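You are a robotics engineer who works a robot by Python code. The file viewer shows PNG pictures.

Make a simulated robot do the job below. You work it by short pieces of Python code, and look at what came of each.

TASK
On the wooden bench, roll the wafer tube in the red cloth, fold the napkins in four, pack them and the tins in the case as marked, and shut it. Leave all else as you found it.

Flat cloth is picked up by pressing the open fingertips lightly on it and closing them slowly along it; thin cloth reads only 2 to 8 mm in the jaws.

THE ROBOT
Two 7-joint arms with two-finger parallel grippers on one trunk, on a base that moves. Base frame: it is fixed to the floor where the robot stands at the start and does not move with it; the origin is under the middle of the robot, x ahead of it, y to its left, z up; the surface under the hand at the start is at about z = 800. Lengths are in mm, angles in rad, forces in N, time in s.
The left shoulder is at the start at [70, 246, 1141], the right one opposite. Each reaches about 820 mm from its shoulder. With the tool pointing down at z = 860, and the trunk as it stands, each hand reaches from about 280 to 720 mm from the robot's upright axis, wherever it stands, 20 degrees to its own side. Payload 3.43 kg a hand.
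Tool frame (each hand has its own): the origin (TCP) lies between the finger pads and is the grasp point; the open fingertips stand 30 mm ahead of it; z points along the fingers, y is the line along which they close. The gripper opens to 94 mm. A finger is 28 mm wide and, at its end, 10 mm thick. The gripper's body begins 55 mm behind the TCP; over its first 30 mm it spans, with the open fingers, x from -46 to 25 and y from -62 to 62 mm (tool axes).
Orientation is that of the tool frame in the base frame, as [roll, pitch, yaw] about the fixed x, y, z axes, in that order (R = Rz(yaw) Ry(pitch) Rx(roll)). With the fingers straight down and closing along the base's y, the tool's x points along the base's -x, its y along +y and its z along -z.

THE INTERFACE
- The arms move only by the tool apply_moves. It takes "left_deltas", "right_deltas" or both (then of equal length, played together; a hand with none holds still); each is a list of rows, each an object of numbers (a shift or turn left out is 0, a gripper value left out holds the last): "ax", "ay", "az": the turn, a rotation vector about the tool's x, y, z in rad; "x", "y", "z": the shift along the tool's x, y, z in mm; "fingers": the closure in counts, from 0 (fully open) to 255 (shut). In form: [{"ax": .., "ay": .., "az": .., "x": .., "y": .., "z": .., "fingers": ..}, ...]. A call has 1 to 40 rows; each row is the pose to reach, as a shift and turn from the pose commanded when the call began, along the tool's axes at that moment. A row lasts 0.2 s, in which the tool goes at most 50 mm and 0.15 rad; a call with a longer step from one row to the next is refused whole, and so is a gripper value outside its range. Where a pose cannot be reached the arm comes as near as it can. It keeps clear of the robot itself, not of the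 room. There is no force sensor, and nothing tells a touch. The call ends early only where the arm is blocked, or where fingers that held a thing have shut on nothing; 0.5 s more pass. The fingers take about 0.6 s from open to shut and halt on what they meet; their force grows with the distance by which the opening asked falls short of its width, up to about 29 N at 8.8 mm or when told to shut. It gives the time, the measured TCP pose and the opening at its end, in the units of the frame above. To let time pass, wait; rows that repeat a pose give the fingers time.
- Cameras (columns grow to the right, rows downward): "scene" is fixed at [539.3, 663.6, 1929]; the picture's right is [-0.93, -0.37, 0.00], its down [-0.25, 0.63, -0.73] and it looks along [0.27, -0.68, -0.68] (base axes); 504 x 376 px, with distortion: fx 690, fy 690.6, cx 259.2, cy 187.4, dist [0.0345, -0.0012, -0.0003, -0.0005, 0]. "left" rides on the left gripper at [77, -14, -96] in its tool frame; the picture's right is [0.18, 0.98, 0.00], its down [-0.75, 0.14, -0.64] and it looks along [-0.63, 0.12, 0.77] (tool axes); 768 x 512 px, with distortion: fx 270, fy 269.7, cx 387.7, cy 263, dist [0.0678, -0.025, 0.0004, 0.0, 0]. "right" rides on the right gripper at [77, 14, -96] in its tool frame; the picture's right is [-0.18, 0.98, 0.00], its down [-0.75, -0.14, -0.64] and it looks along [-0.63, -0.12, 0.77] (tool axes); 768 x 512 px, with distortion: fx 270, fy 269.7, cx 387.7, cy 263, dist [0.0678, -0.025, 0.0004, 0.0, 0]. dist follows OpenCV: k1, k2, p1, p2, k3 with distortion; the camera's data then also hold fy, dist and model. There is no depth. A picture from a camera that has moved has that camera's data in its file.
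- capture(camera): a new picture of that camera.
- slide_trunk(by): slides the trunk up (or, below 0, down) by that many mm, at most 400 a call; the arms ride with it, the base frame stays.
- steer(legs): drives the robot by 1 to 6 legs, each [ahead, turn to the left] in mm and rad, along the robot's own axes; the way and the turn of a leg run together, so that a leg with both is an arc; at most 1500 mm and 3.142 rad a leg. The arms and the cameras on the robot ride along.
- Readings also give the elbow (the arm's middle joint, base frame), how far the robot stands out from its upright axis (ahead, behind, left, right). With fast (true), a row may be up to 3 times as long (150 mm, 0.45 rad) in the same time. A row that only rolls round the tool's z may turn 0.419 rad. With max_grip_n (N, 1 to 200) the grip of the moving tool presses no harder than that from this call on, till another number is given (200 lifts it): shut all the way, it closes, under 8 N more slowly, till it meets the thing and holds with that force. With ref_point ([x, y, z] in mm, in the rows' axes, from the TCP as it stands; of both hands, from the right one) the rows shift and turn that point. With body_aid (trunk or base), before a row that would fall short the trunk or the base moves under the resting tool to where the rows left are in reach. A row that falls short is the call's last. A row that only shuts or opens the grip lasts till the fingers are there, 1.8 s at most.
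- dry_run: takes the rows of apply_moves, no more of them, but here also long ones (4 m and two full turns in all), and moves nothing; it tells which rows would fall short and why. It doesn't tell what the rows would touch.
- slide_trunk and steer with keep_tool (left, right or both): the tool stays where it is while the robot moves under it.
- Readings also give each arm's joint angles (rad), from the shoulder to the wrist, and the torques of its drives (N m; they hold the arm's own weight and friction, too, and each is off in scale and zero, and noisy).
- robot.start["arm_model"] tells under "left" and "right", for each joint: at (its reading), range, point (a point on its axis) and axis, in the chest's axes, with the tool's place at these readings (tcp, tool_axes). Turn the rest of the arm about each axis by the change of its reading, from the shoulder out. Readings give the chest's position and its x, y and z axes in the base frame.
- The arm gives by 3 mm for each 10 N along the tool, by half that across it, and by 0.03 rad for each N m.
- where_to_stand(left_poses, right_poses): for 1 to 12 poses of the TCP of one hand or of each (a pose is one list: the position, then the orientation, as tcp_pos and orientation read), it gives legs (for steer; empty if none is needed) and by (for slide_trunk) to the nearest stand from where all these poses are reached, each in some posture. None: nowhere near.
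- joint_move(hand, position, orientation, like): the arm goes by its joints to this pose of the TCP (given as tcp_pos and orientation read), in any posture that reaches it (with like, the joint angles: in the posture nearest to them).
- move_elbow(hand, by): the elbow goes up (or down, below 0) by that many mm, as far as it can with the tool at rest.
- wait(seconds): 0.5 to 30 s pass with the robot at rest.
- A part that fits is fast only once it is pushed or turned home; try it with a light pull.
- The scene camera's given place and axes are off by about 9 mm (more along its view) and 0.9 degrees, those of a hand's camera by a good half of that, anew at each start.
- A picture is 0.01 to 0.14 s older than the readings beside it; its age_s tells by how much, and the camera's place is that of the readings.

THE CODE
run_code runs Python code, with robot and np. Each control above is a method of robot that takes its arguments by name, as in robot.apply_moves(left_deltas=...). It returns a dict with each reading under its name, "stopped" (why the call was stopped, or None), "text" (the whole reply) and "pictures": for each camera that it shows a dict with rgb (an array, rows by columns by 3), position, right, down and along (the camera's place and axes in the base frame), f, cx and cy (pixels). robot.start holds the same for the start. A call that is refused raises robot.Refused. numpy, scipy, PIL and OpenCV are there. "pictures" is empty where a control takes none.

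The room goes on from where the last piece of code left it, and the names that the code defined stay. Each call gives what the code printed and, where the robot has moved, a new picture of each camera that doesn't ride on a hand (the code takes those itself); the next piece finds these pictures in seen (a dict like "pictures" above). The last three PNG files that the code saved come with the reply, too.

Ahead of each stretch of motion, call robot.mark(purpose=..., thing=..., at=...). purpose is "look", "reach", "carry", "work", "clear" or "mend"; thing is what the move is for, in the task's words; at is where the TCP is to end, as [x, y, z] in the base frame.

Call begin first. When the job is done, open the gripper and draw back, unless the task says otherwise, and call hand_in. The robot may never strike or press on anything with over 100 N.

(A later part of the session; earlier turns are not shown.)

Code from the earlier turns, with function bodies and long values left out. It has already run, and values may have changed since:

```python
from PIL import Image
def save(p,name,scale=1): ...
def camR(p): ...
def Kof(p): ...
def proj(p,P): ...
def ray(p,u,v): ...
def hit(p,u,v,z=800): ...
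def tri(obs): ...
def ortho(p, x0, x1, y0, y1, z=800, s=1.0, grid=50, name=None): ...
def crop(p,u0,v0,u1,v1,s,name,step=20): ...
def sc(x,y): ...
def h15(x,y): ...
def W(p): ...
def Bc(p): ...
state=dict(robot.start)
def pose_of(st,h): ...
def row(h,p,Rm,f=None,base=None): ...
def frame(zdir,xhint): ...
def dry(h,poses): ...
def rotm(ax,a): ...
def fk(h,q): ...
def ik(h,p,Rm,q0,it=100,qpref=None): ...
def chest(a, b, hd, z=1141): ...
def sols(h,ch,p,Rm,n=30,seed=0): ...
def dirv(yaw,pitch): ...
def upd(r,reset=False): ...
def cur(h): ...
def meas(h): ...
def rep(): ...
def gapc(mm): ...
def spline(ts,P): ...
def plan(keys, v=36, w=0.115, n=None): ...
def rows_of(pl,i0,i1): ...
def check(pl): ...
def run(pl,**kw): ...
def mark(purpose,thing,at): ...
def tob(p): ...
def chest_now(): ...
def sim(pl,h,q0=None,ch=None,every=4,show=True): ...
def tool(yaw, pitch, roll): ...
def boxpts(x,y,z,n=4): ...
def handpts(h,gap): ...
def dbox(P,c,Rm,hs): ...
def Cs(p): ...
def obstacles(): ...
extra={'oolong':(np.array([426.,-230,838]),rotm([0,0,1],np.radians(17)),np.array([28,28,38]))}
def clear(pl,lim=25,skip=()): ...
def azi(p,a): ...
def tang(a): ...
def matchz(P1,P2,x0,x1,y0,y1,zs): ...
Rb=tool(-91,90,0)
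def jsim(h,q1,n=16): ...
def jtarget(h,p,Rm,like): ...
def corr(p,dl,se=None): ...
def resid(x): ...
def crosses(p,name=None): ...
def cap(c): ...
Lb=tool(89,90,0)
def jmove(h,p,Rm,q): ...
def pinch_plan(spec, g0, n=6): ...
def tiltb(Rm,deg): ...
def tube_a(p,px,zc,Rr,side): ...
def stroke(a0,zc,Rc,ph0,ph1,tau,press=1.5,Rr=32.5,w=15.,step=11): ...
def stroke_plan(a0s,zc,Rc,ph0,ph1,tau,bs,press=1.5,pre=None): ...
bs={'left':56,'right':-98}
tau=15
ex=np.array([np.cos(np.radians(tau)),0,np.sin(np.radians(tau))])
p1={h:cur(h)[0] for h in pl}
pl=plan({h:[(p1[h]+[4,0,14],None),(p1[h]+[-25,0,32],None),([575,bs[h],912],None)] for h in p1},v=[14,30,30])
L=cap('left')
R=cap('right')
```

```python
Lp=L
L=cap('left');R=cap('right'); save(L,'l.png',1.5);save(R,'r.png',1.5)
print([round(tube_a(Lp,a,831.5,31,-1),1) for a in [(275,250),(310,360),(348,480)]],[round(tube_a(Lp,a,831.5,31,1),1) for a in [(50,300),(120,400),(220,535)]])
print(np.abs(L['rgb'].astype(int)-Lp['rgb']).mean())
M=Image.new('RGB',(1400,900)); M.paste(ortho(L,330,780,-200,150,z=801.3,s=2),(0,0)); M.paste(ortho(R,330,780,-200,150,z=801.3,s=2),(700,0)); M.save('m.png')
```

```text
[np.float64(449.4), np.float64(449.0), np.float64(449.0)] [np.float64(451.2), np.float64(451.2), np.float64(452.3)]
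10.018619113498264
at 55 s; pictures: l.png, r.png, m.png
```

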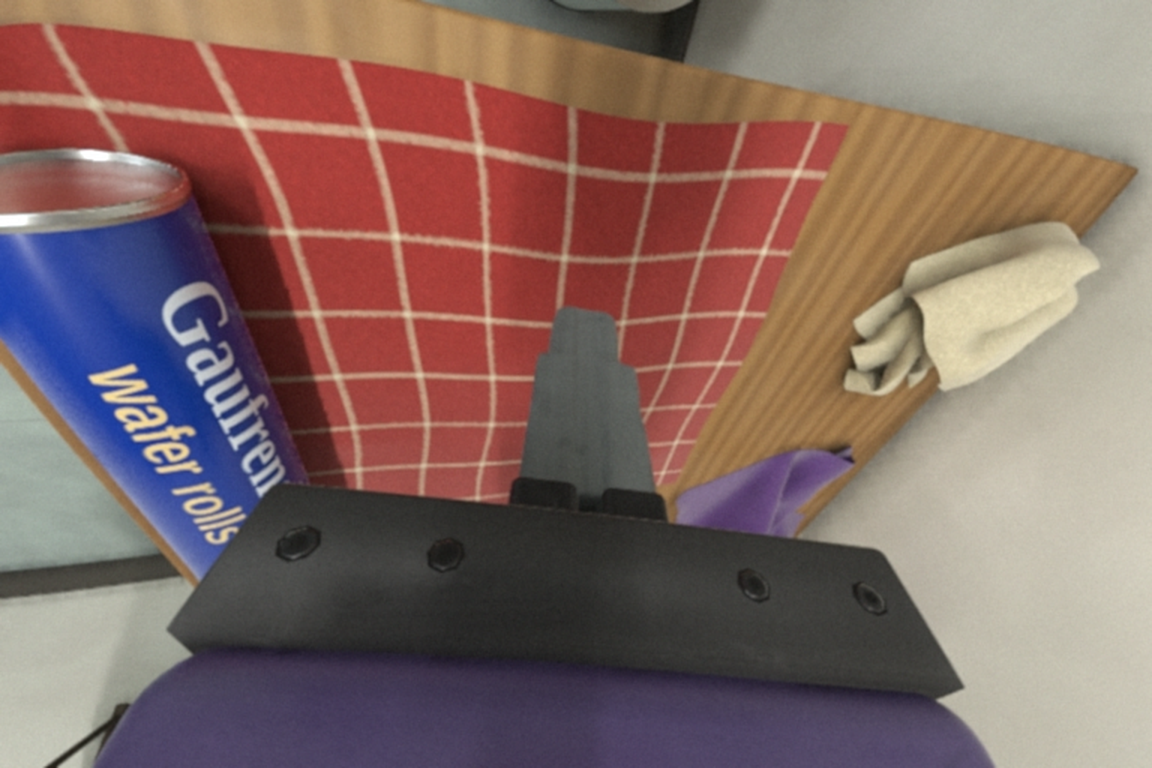

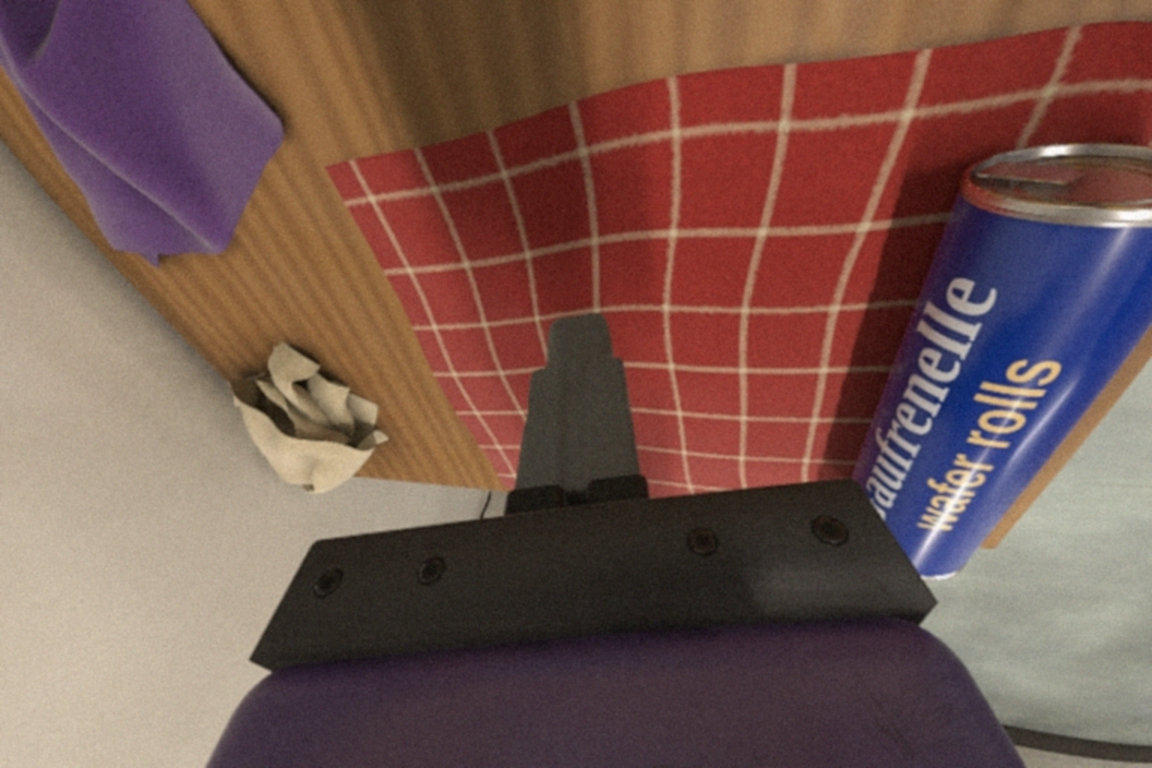

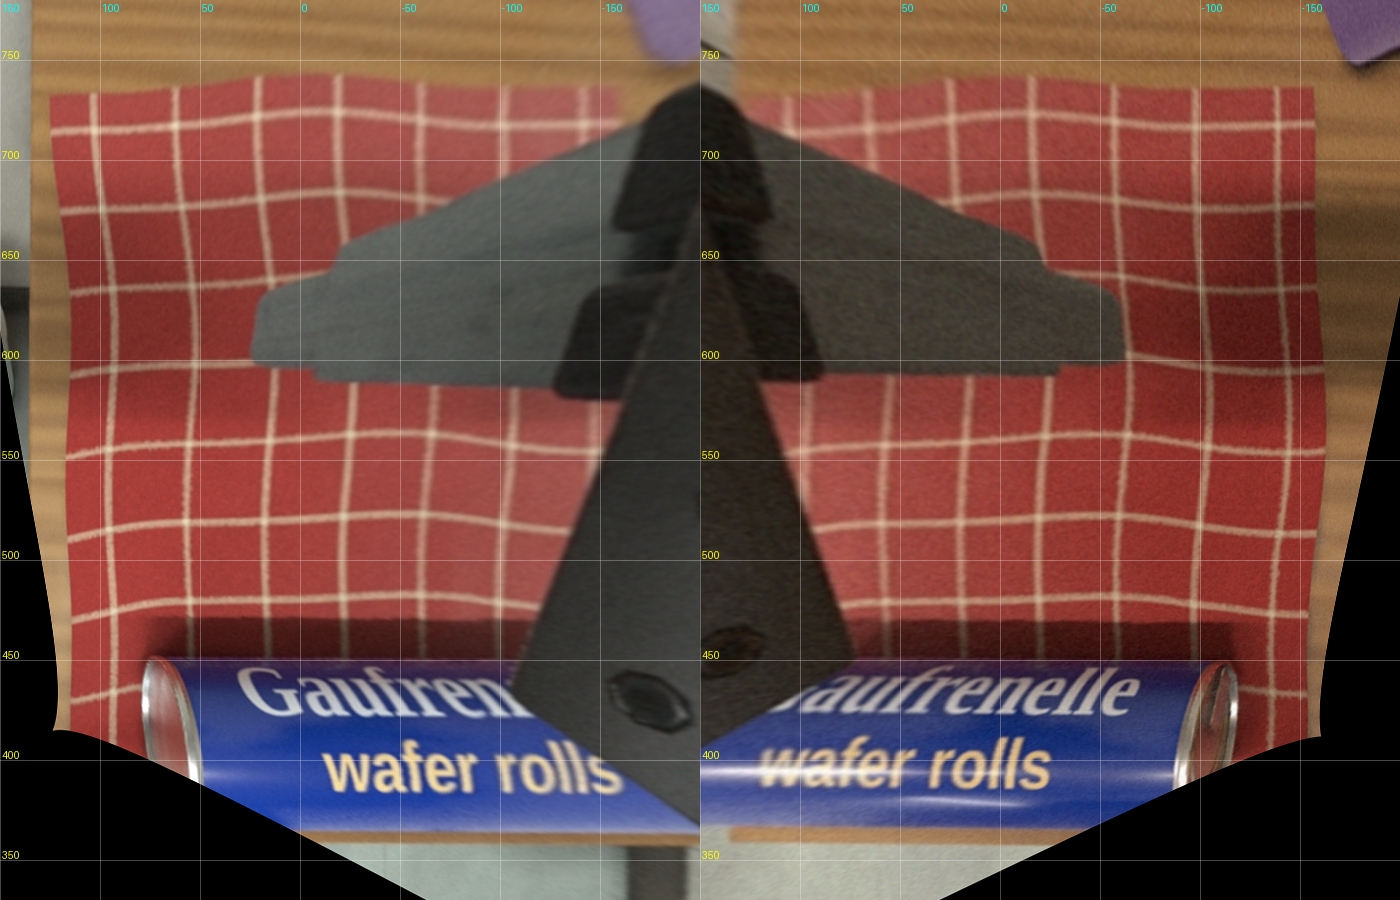

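```python
def tube_front(p):
    im=np.array(ortho(p,380,600,-40,20,z=801.3,s=2,grid=0)).astype(int)
    bl=((im[...,2]>im[...,0]+15)&(im[...,2]>im[...,1]+15)).mean(1)>.5
    a=600-np.nonzero(bl)[0].min()/2
    o=p['position']; dv=np.array([a-o[0],801.3-o[2]]);dv/=np.linalg.norm(dv)
    return o[0]+(831.5-o[2])*dv[0]/dv[1]-31/abs(dv[1])
a_prev=tube_front(L); L=cap('left'); a_now=tube_front(L); print(a_prev,a_now); save(L,'l.png',1)
if a_now<a_prev-3:
    mark('mend','wafer tube',[415,-60,845])
    run(plan({'left':[([520,110,925],None,60),([500,130,925],None,60)],'right':[([425,-60,905],Rb,94),([415,-50,845],Rb,94)]},v=[45,30]))
    rep(); R=cap('right'); save(R,'r.png',1)
```

```text
425.01221540482146 425.01221540482146
at 55 s; pictures: l.png
```

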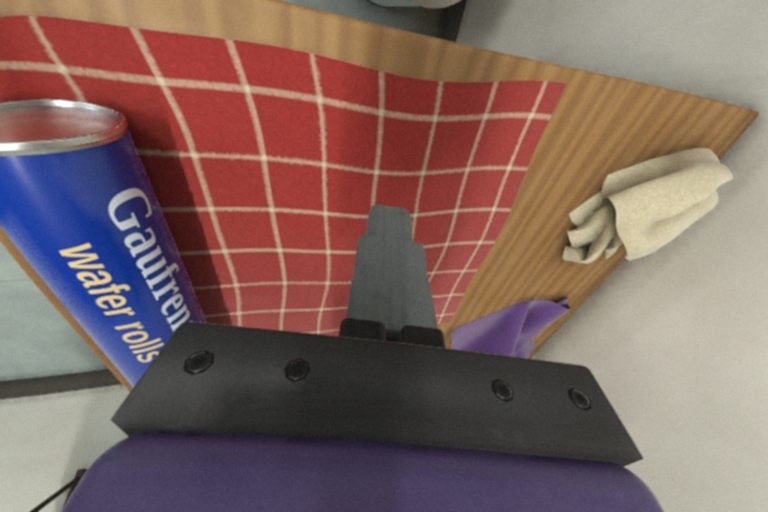

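```python
tb=np.array([425,-48,840.])
pl=plan({'left':[([500,105,925],Lb,52),([440,112,915],Lb,52),([440,112,915],Lb,52)],'right':[([480,-70,915],tiltb(Rb,-4),84),(tb+[0,0,55],Rb,84),(tb,Rb,84)]},v=[34,28,18])
extra['tube']=(np.array([425.,-21,832]),np.eye(3),np.array([31,100,31])); clear(pl,30)
if check(pl):
    mark('mend','wafer tube',tb); run(pl)
    run(plan({'right':[(None,None,0)]}),max_grip_n=10); rep()
    L=cap('left');R=cap('right'); save(L,'l.png',1.2);save(R,'r.png',1.2)
    ortho(L,330,780,-200,150,z=801.3,s=2,name='m.png')
```

```text
clear {('left', 'fing', 'tube'): (29.4, 9), ('right', 'fing', 'tube'): (10.2, 4), ('right', 'fing', 'bench'): (10.0, 9), 'hands': (50, 5)}
10 rows: every row is in reach
left p [440.2 112.1 914.8] cmd [440. 112. 915.] z [ 0. -0. -1.] x [ 0.02  1.   -0.  ] gap 52.3 q [ 2.22  0.89  0.8   2.38 -1.08 -1.33  0.11] elb [ 337.  400. 1245.]
right p [425.1 -47.4 839.7] cmd [425. -48. 840.] z [ 0. -0. -1.] x [-0.02 -1.    0.  ] gap 61.8 q [ 2.11 -0.01  0.84  2.02 -1.02 -0.85  0.34] elb [ 419. -279. 1273.]
t 59.5 base [ 93. -56.] -0.3 chest [  92.  -56. 1140.] stopped None
at 60 s; pictures: scene, l.png, r.png, m.png
```

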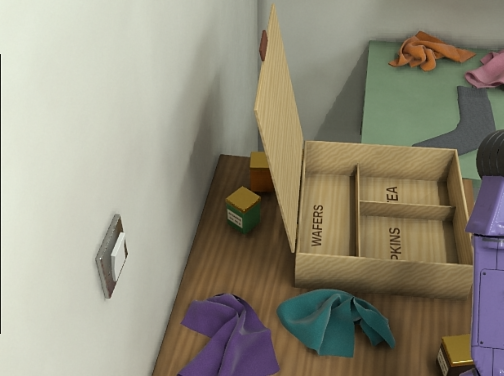

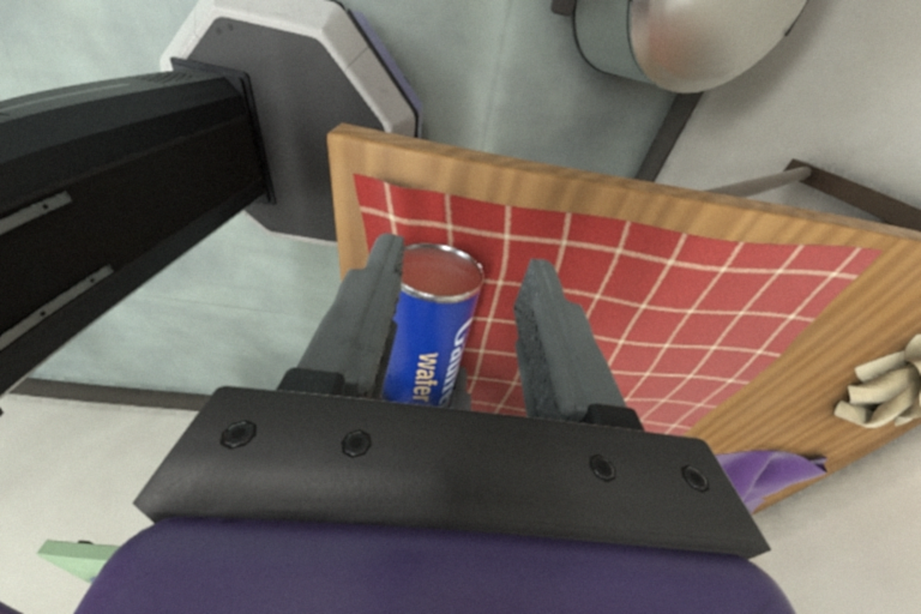

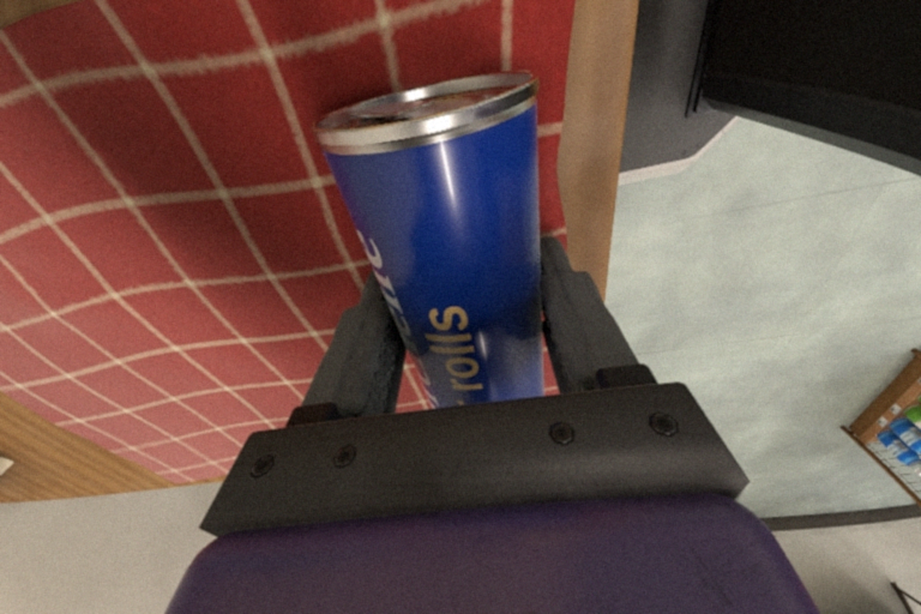

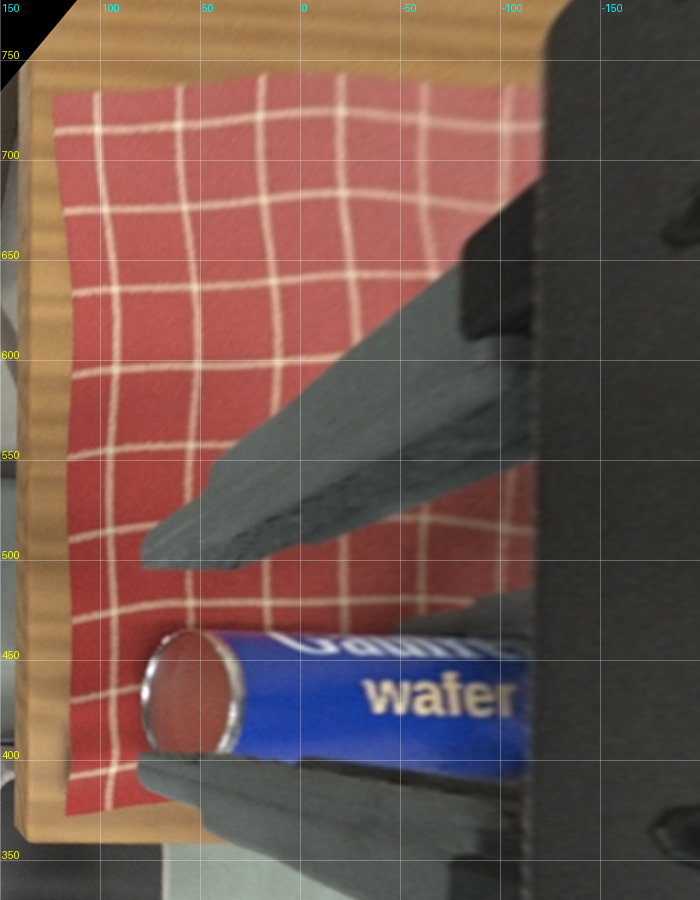

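```python
t2=np.array([547,-48,840.])
mark('mend','wafer tube',t2)
run(plan({'right':[(tb+[12,0,14],None),(t2+[-12,0,14],None),(t2,None)]},v=[14,32,8]),max_grip_n=10)
extra['tube']=(np.array([547.,-21,832]),np.eye(3),np.array([31,100,31]))
pl=plan({'right':[(None,None,76),(t2+[0,0,68],None,76),([470,-85,915],None,52),([415,-96,885],None,52)],'left':[(None,None),(None,None),([425,85,900],None),([415,68,885],None)]},v=28,n=[2,0,0,0])
clear(pl,20)
mark('mend','red cloth',[415,-96,885]); run(pl); rep()
L=cap('left');R=cap('right')
M=Image.new('RGB',(1400,900)); M.paste(ortho(L,330,780,-200,150,z=801.3,s=2),(0,0)); M.paste(ortho(R,330,780,-200,150,z=801.3,s=2),(700,0)); M.save('m.png')
```

```text
clear {('right', 'fing', 'bench'): (10.0, 0), ('right', 'fing', 'tube'): (-12.2, 0), 'hands': (52, 11)}
left p [414.9  67.7 884.9] cmd [415.  68. 885.] z [ 0. -0. -1.] x [ 0.02  1.   -0.  ] gap 52.3 q [ 2.12  0.68  0.84  2.39 -1.2  -1.2   0.29] elb [ 379.  354. 1248.]
right p [414.9 -96.4 885.1] cmd [415. -96. 885.] z [ 0.  0. -1.] x [-0.02 -1.   -0.  ] gap 52.3 q [ 2.24  0.2   0.84  2.22 -1.   -0.91  0.31] elb [ 398. -340. 1306.]
t 65.4 base [ 93. -56.] -0.3 chest [  92.  -56. 1141.] stopped None
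at 65 s; pictures: scene, m.png
```

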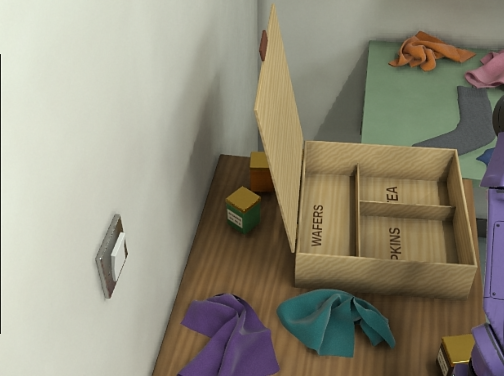

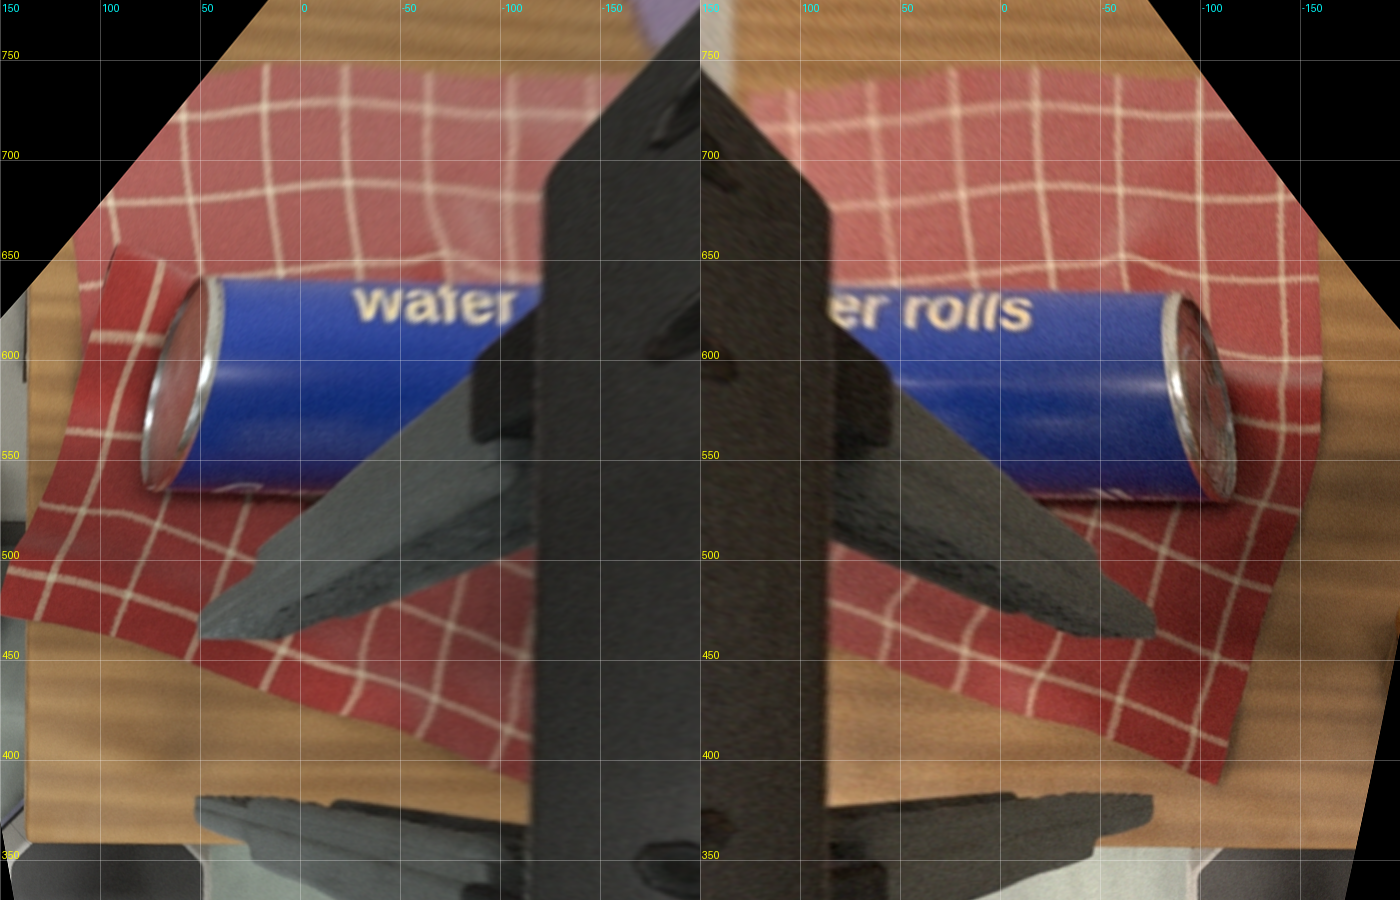

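```python
save(L,'l.png',1.5);save(R,'r.png',1.5)
```

```text
at 65 s; pictures: l.png, r.png
```

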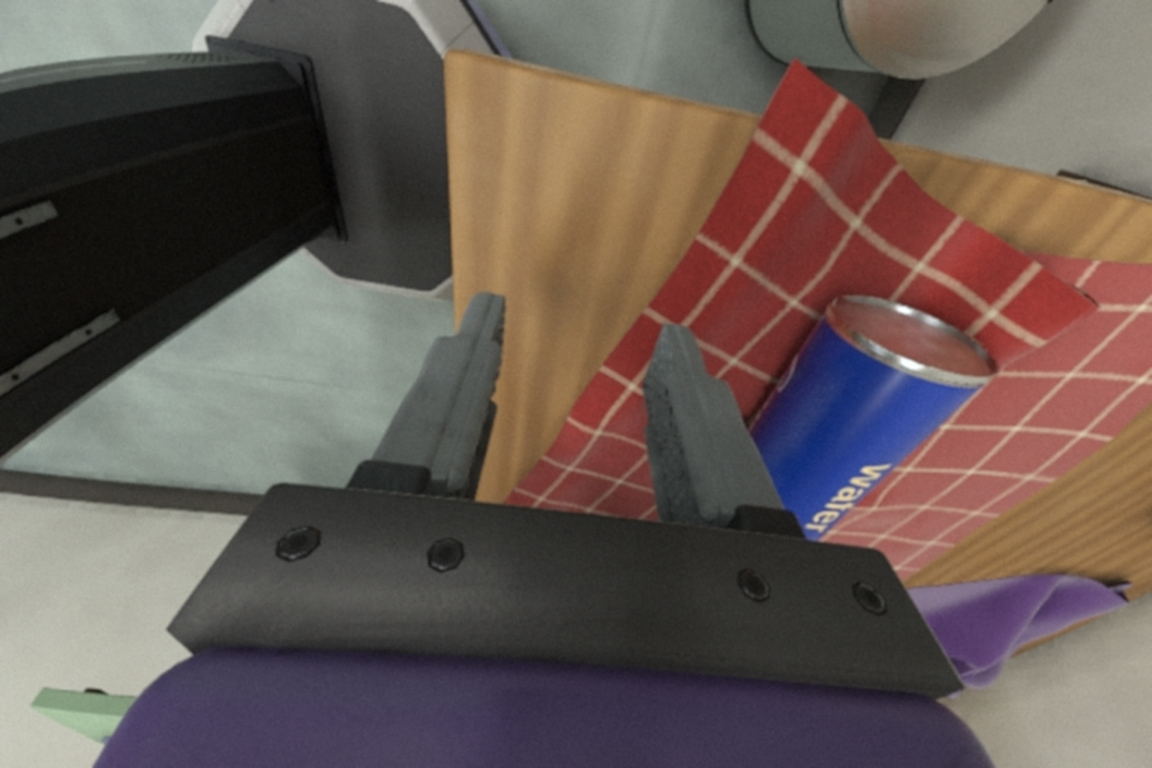

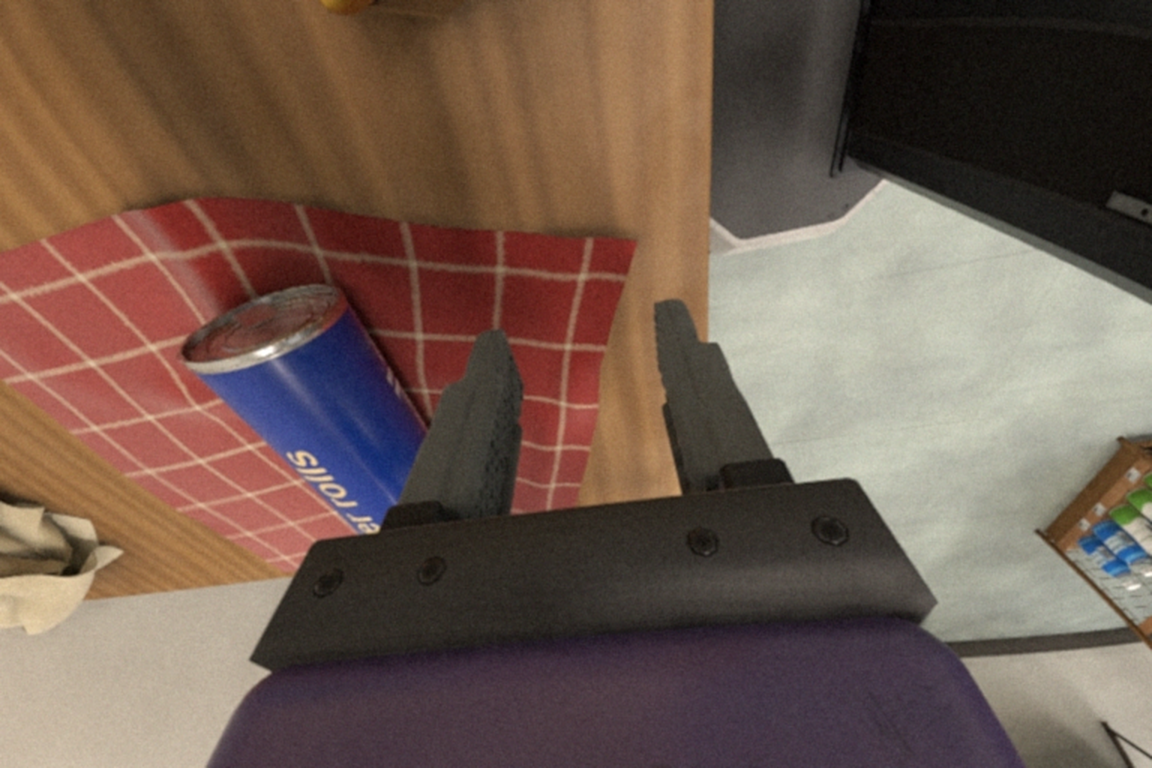

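```python
ta=np.mean([tube_a(L,(770,405),831.5,31,1),tube_a(R,(385,360),831.5,31,1)]); print(ta)
tb=np.array([ta,-20,840.])
pl=plan({'right':[([470,-70,912],None,84),(tb+[0,0,62],None,84),(tb,None,84)],'left':[([440,110,890],None,20),([465,132,885],None,0),([475,132,875],None,0)]},v=[30,30,18])
pl['left']=[(p,Q,255.) for p,Q,f in pl['left']]
clear(pl,20)
if check(pl):
    mark('mend','wafer tube',tb); run(pl)
    run(plan({'right':[(None,None,0)]}),max_grip_n=14)
    mark('mend','red cloth',[393,85,830])
    pl=plan({'right':[(tb+[0,-3,40],None),(tb+[5,-30,85],None)],'left':[(None,None),([483,118,829.5],None)]},v=[16,10]); check(pl); run(pl,max_grip_n=14); rep()
    run(plan({'left':[([440,106,829.5],None),([391,84,829.5],None),([398,80,870],None)]},v=[14,14,18])); rep()
    L=cap('left');R=cap('right'); save(R,'r.png',1.2)
    M=Image.new('RGB',(1400,900)); M.paste(ortho(L,330,780,-200,150,z=801.3,s=2),(0,0)); M.paste(ortho(R,330,780,-200,150,z=801.3,s=2),(700,0)); M.save('m.png')
```

```text
549.6168273907817
clear {('right', 'fing', 'tube'): (8.1, 7), ('right', 'fing', 'bench'): (10.0, 10), 'hands': (51, 10)}
11 rows: every row is in reach
9 rows: every row is in reach
left p [482.9 118.2 831.1] cmd [483.  118.  829.5] z [ 0. -0. -1.] x [0.02 1.   0.  ] gap 0.0 q [ 1.96  0.79  0.77  2.16 -1.31 -1.16  0.02] elb [ 376.  378. 1205.]
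right p [554.7 -49.5 924.9] cmd [554.6 -50.  925. ] z [ 0. -0. -1.] x [-0.02 -1.    0.  ] gap 61.2 q [ 2.08  0.12  0.94  1.64 -0.68 -1.23 -0.02] elb [ 422. -317. 1269.]
t 71.8 base [ 93. -56.] -0.3 chest [  92.  -56. 1141.] stopped None
left p [397.9  80.5 870.1] cmd [398.  80. 870.] z [ 0. -0. -1.] x [ 0.02  1.   -0.  ] gap 0.0 q [ 2.09  0.73  0.79  2.45 -1.31 -1.19  0.34] elb [ 375.  365. 1237.]
right p [555.  -49.6 925.1] cmd [554.6 -50.  925. ] z [ 0. -0. -1.] x [-0.02 -1.    0.  ] gap 61.2 q [ 2.09  0.12  0.94  1.64 -0.68 -1.23 -0.02] elb [ 422. -317. 1269.]
t 74.5 base [ 93. -56.] -0.3 chest [  92.  -56. 1141.] stopped None
at 74 s; pictures: scene, r.png, m.png
```

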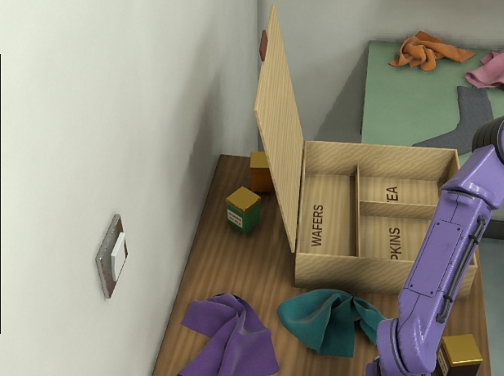

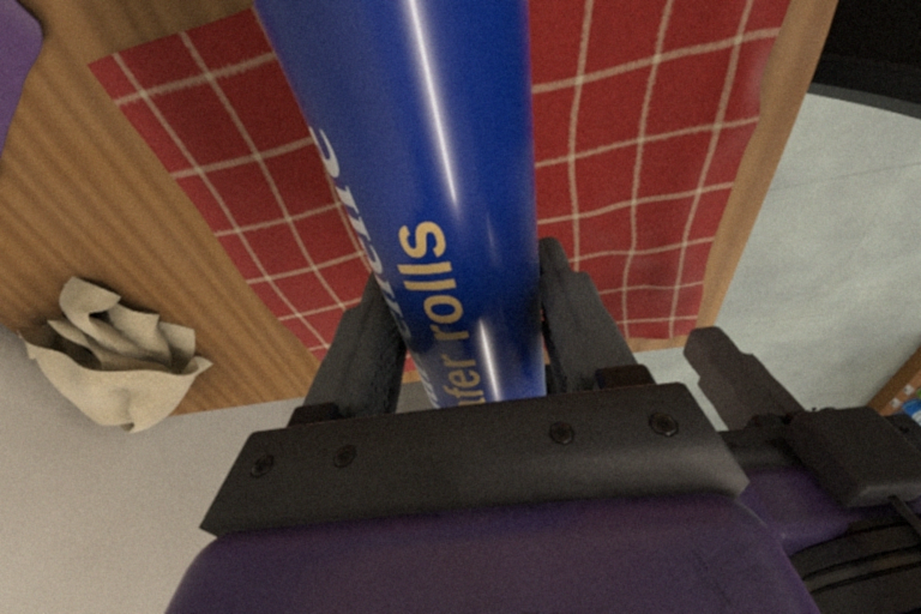

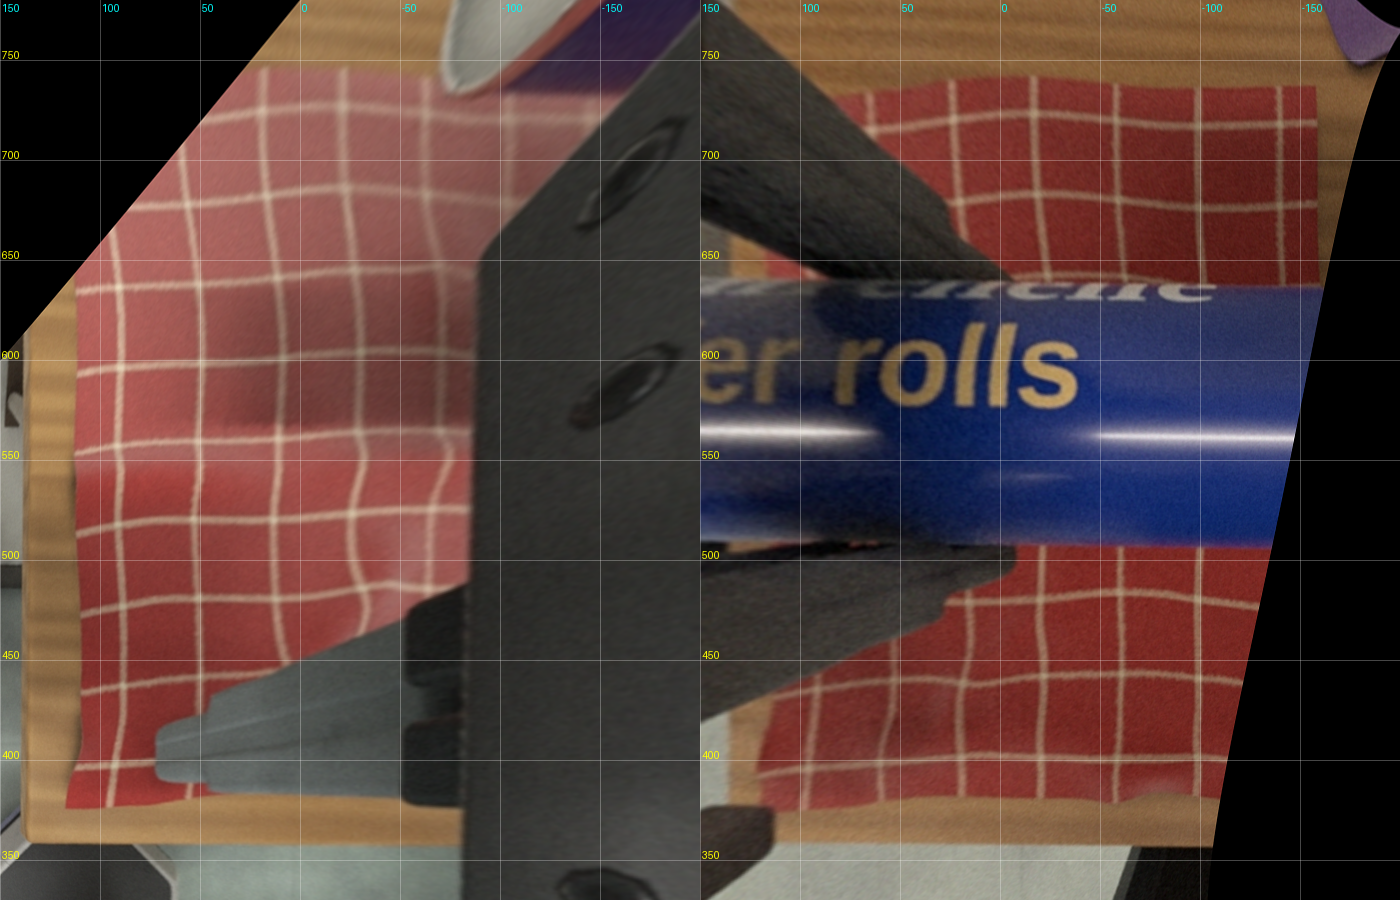

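```python
t2=np.array([547,-23,840.])
mark('carry','wafer tube',t2)
run(plan({'right':[(t2+[0,-2,25],None),(t2,None)]},v=[24,9]),max_grip_n=14)
extra['tube']=(np.array([547.,-23,832]),np.eye(3),np.array([31,100,31]))
pL=np.array([410,68,827.]);pR=np.array([413,-97,827.])
pl=plan({'right':[(None,None,76),(t2+[0,0,68],None,76),([470,-80,912],None,52),(pR+[0,0,28],None,52),(pR,None,52)],
 'left':[(None,None,30),([405,80,865],None,52),([408,76,860],None,52),(pL+[0,0,24],tiltb(Lb,.25),52),(pL,None,52)]},v=[28,28,30,28,8],n=[2,0,0,0,0])
clear(pl,20)
if check(pl):
    mark('reach','red cloth',pR); run(pl,max_grip_n=20); rep()
    L=cap('left');R=cap('right'); save(L,'l.png',1.2);save(R,'r.png',1.2)
```

```text
clear {('right', 'fing', 'bench'): (-3.0, 15), ('right', 'fing', 'tube'): (-12.2, 0), ('left', 'fing', 'bench'): (-3.2, 15), 'hands': (24, 3)}
16 rows: every row is in reach
left p [409.8  67.9 831. ] cmd [410.  68. 827.] z [-0. -0. -1.] x [ 0.02  1.   -0.  ] gap 51.7 q [ 1.95  0.64  0.79  2.34 -1.42 -1.14  0.36] elb [ 401.  344. 1213.]
right p [412.9 -96.7 831. ] cmd [413. -97. 827.] z [-0.  0. -1.] x [-0.02 -1.    0.  ] gap 51.9 q [ 2.13  0.1   0.75  2.16 -1.18 -0.79  0.37] elb [ 418. -313. 1277.]
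t 80.3 base [ 93. -56.] -0.3 chest [  91.  -56. 1142.] stopped None
at 80 s; pictures: scene, l.png, r.png
```

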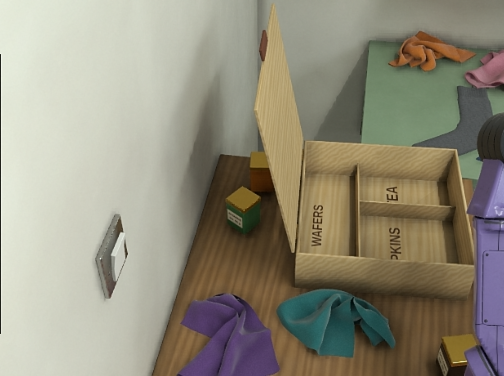

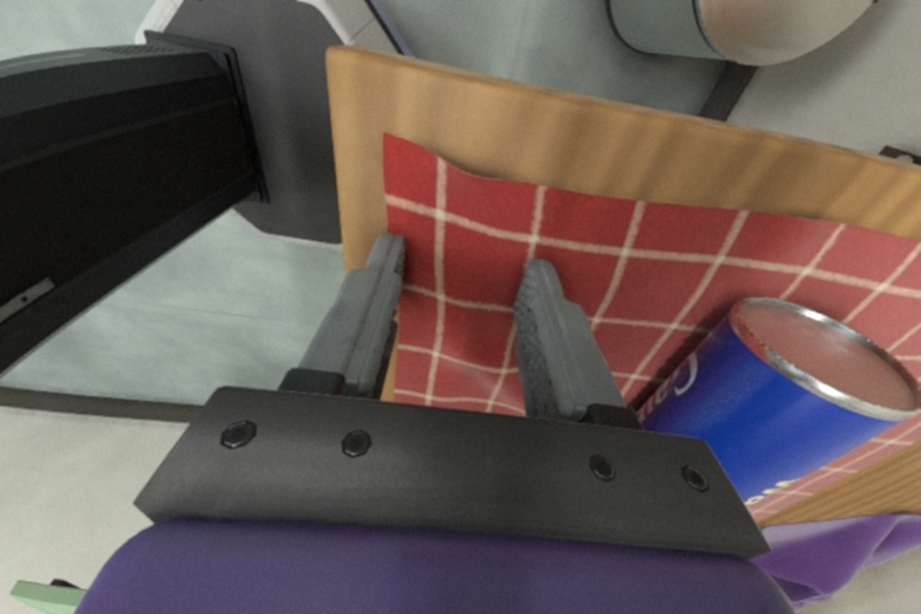

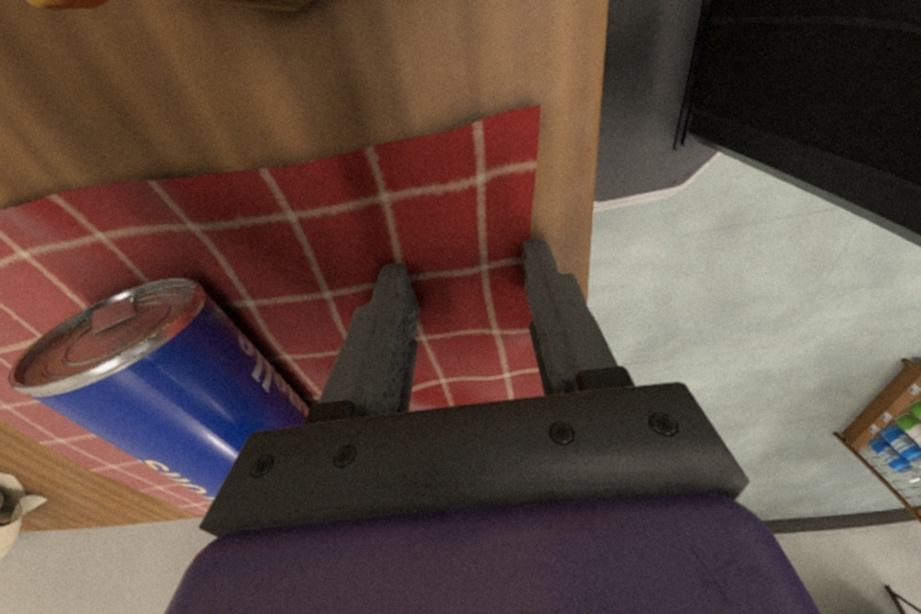

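```python
print(tube_a(L,(700*1.25,340*1.25),831.5,31,1),tube_a(R,(255*1.25,350*1.25),831.5,31,1))
mark('work','red cloth',pL+[14,0,1])
run(pinch_plan({'left':[14,0,1.0],'right':[14,0,1.0]},52,n=8),max_grip_n=20); rep()
L=cap('left');R=cap('right'); save(L,'l.png',1.5);save(R,'r.png',1.5)
```

```text
551.1757198477463 550.8688302398823
left p [422.8  67.6 831.1] cmd [424.  68. 828.] z [-0.01 -0.   -1.  ] x [ 0.02  1.   -0.  ] gap 2.1 q [ 1.94  0.64  0.8   2.3  -1.38 -1.14  0.3 ] elb [ 401.  342. 1213.]
right p [425.7 -96.5 831.1] cmd [427. -97. 828.] z [-0.  0. -1.] x [-0.02 -1.   -0.  ] gap 2.1 q [ 2.12  0.11  0.75  2.12 -1.15 -0.81  0.32] elb [ 419. -317. 1274.]
t 83.2 base [ 93. -56.] -0.3 chest [  91.  -56. 1142.] stopped None
at 83 s; pictures: scene, l.png, r.png
```

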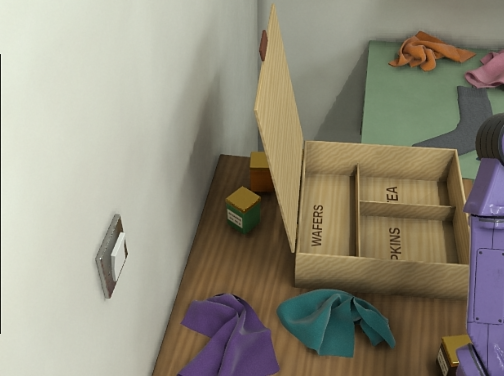

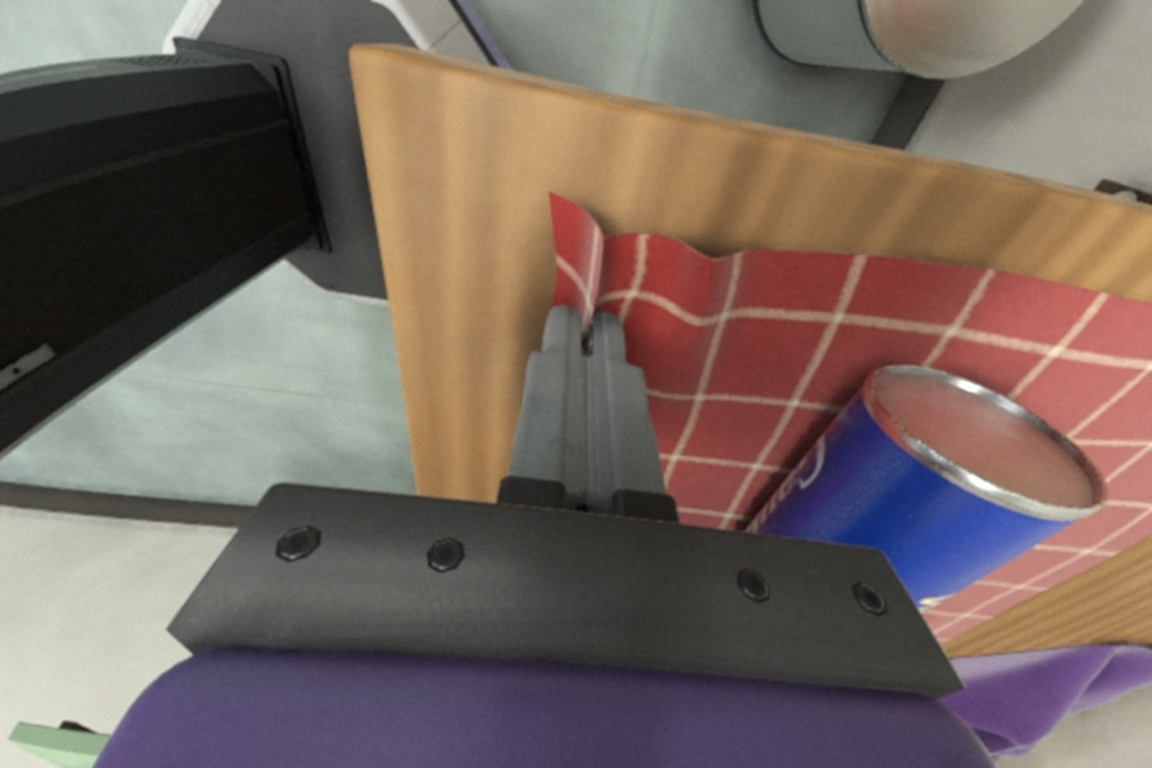

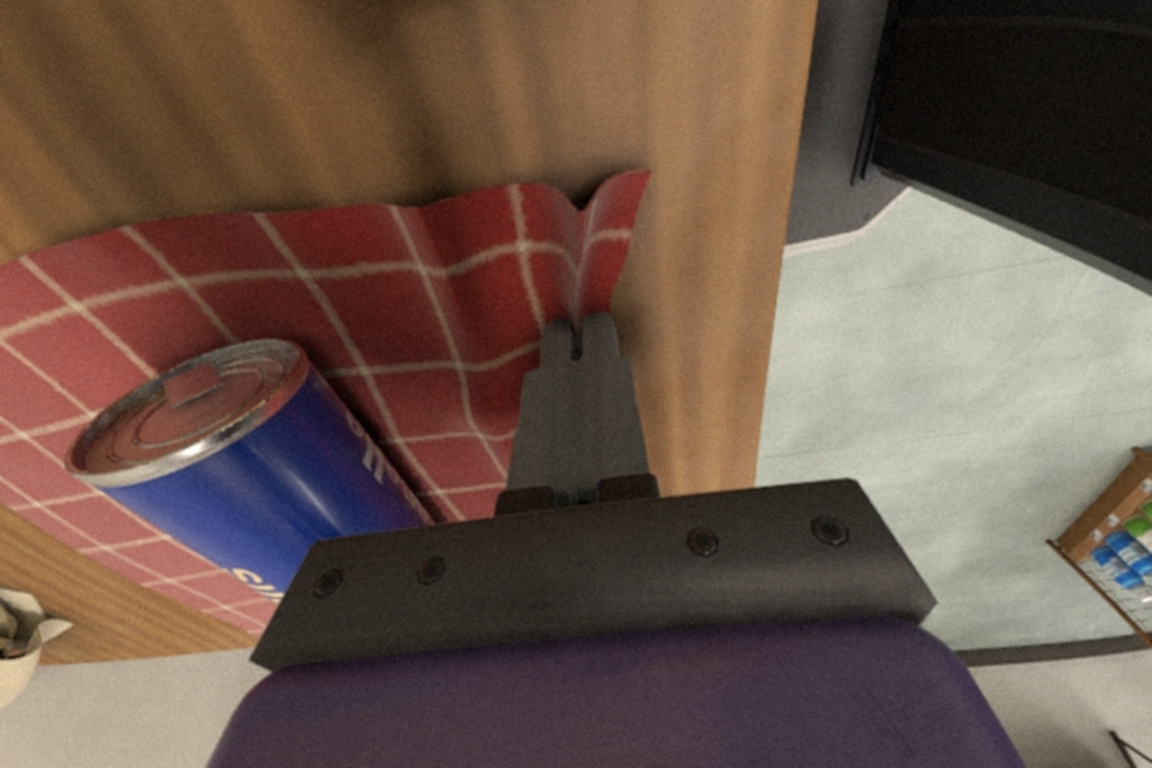

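```python
tips=[((431,842),0),((470,891),4),((520,908),12),((566,891),22),((589,865),30)]
keys={}
for h,R_,b0,b1,da in (('left',Lb,68,66,2),('right',Rb,-97,-99,0)):
    ks=[]
    for i,((a,z),t) in enumerate(tips):
        Q=tiltb(R_,t); b=b0+(b1-b0)*(i+1)/len(tips)
        ks.append((np.array([a+da*(i/4),b,z])-Q[:,2]*30,Q))
    keys[h]=ks
extra['tube']=(np.array([551.,-23,832]),np.eye(3),np.array([22,100,22]))
pl=plan(keys,v=[16,24,24,20,10]); clear(pl,30)
if check(pl):
    mark('work','red cloth',keys['left'][-1][0]); run(pl,max_grip_n=20); rep()
    L=cap('left');R=cap('right')
    save(L,'l.png',1.5);save(R,'r.png',1.5)
```

```text
clear {('left', 'fing', 'bench'): (8.6, 0), ('left', 'fing', 'tube'): (18.5, 15), ('right', 'fing', 'bench'): (8.6, 0), ('right', 'fing', 'tube'): (17.6, 15), 'hands': (53, 11)}
16 rows: every row is in reach
left p [606.2  66.  890.8] cmd [606.  66. 891.] z [-0.5  -0.   -0.87] x [ 0.02  1.   -0.01] gap 2.1 q [ 1.75  0.3   0.97  1.14 -0.2  -1.92 -0.33] elb [ 447.  250. 1176.]
right p [604.4 -98.9 890.8] cmd [604. -99. 891.] z [-0.5   0.   -0.87] x [-0.02 -1.    0.  ] gap 2.1 q [ 1.74  0.04  0.92  0.95 -0.06 -1.92 -0.27] elb [ 450. -292. 1171.]
t 86.9 base [ 93. -56.] -0.3 chest [  93.  -56. 1141.] stopped None
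at 87 s; pictures: scene, l.png, r.png
```

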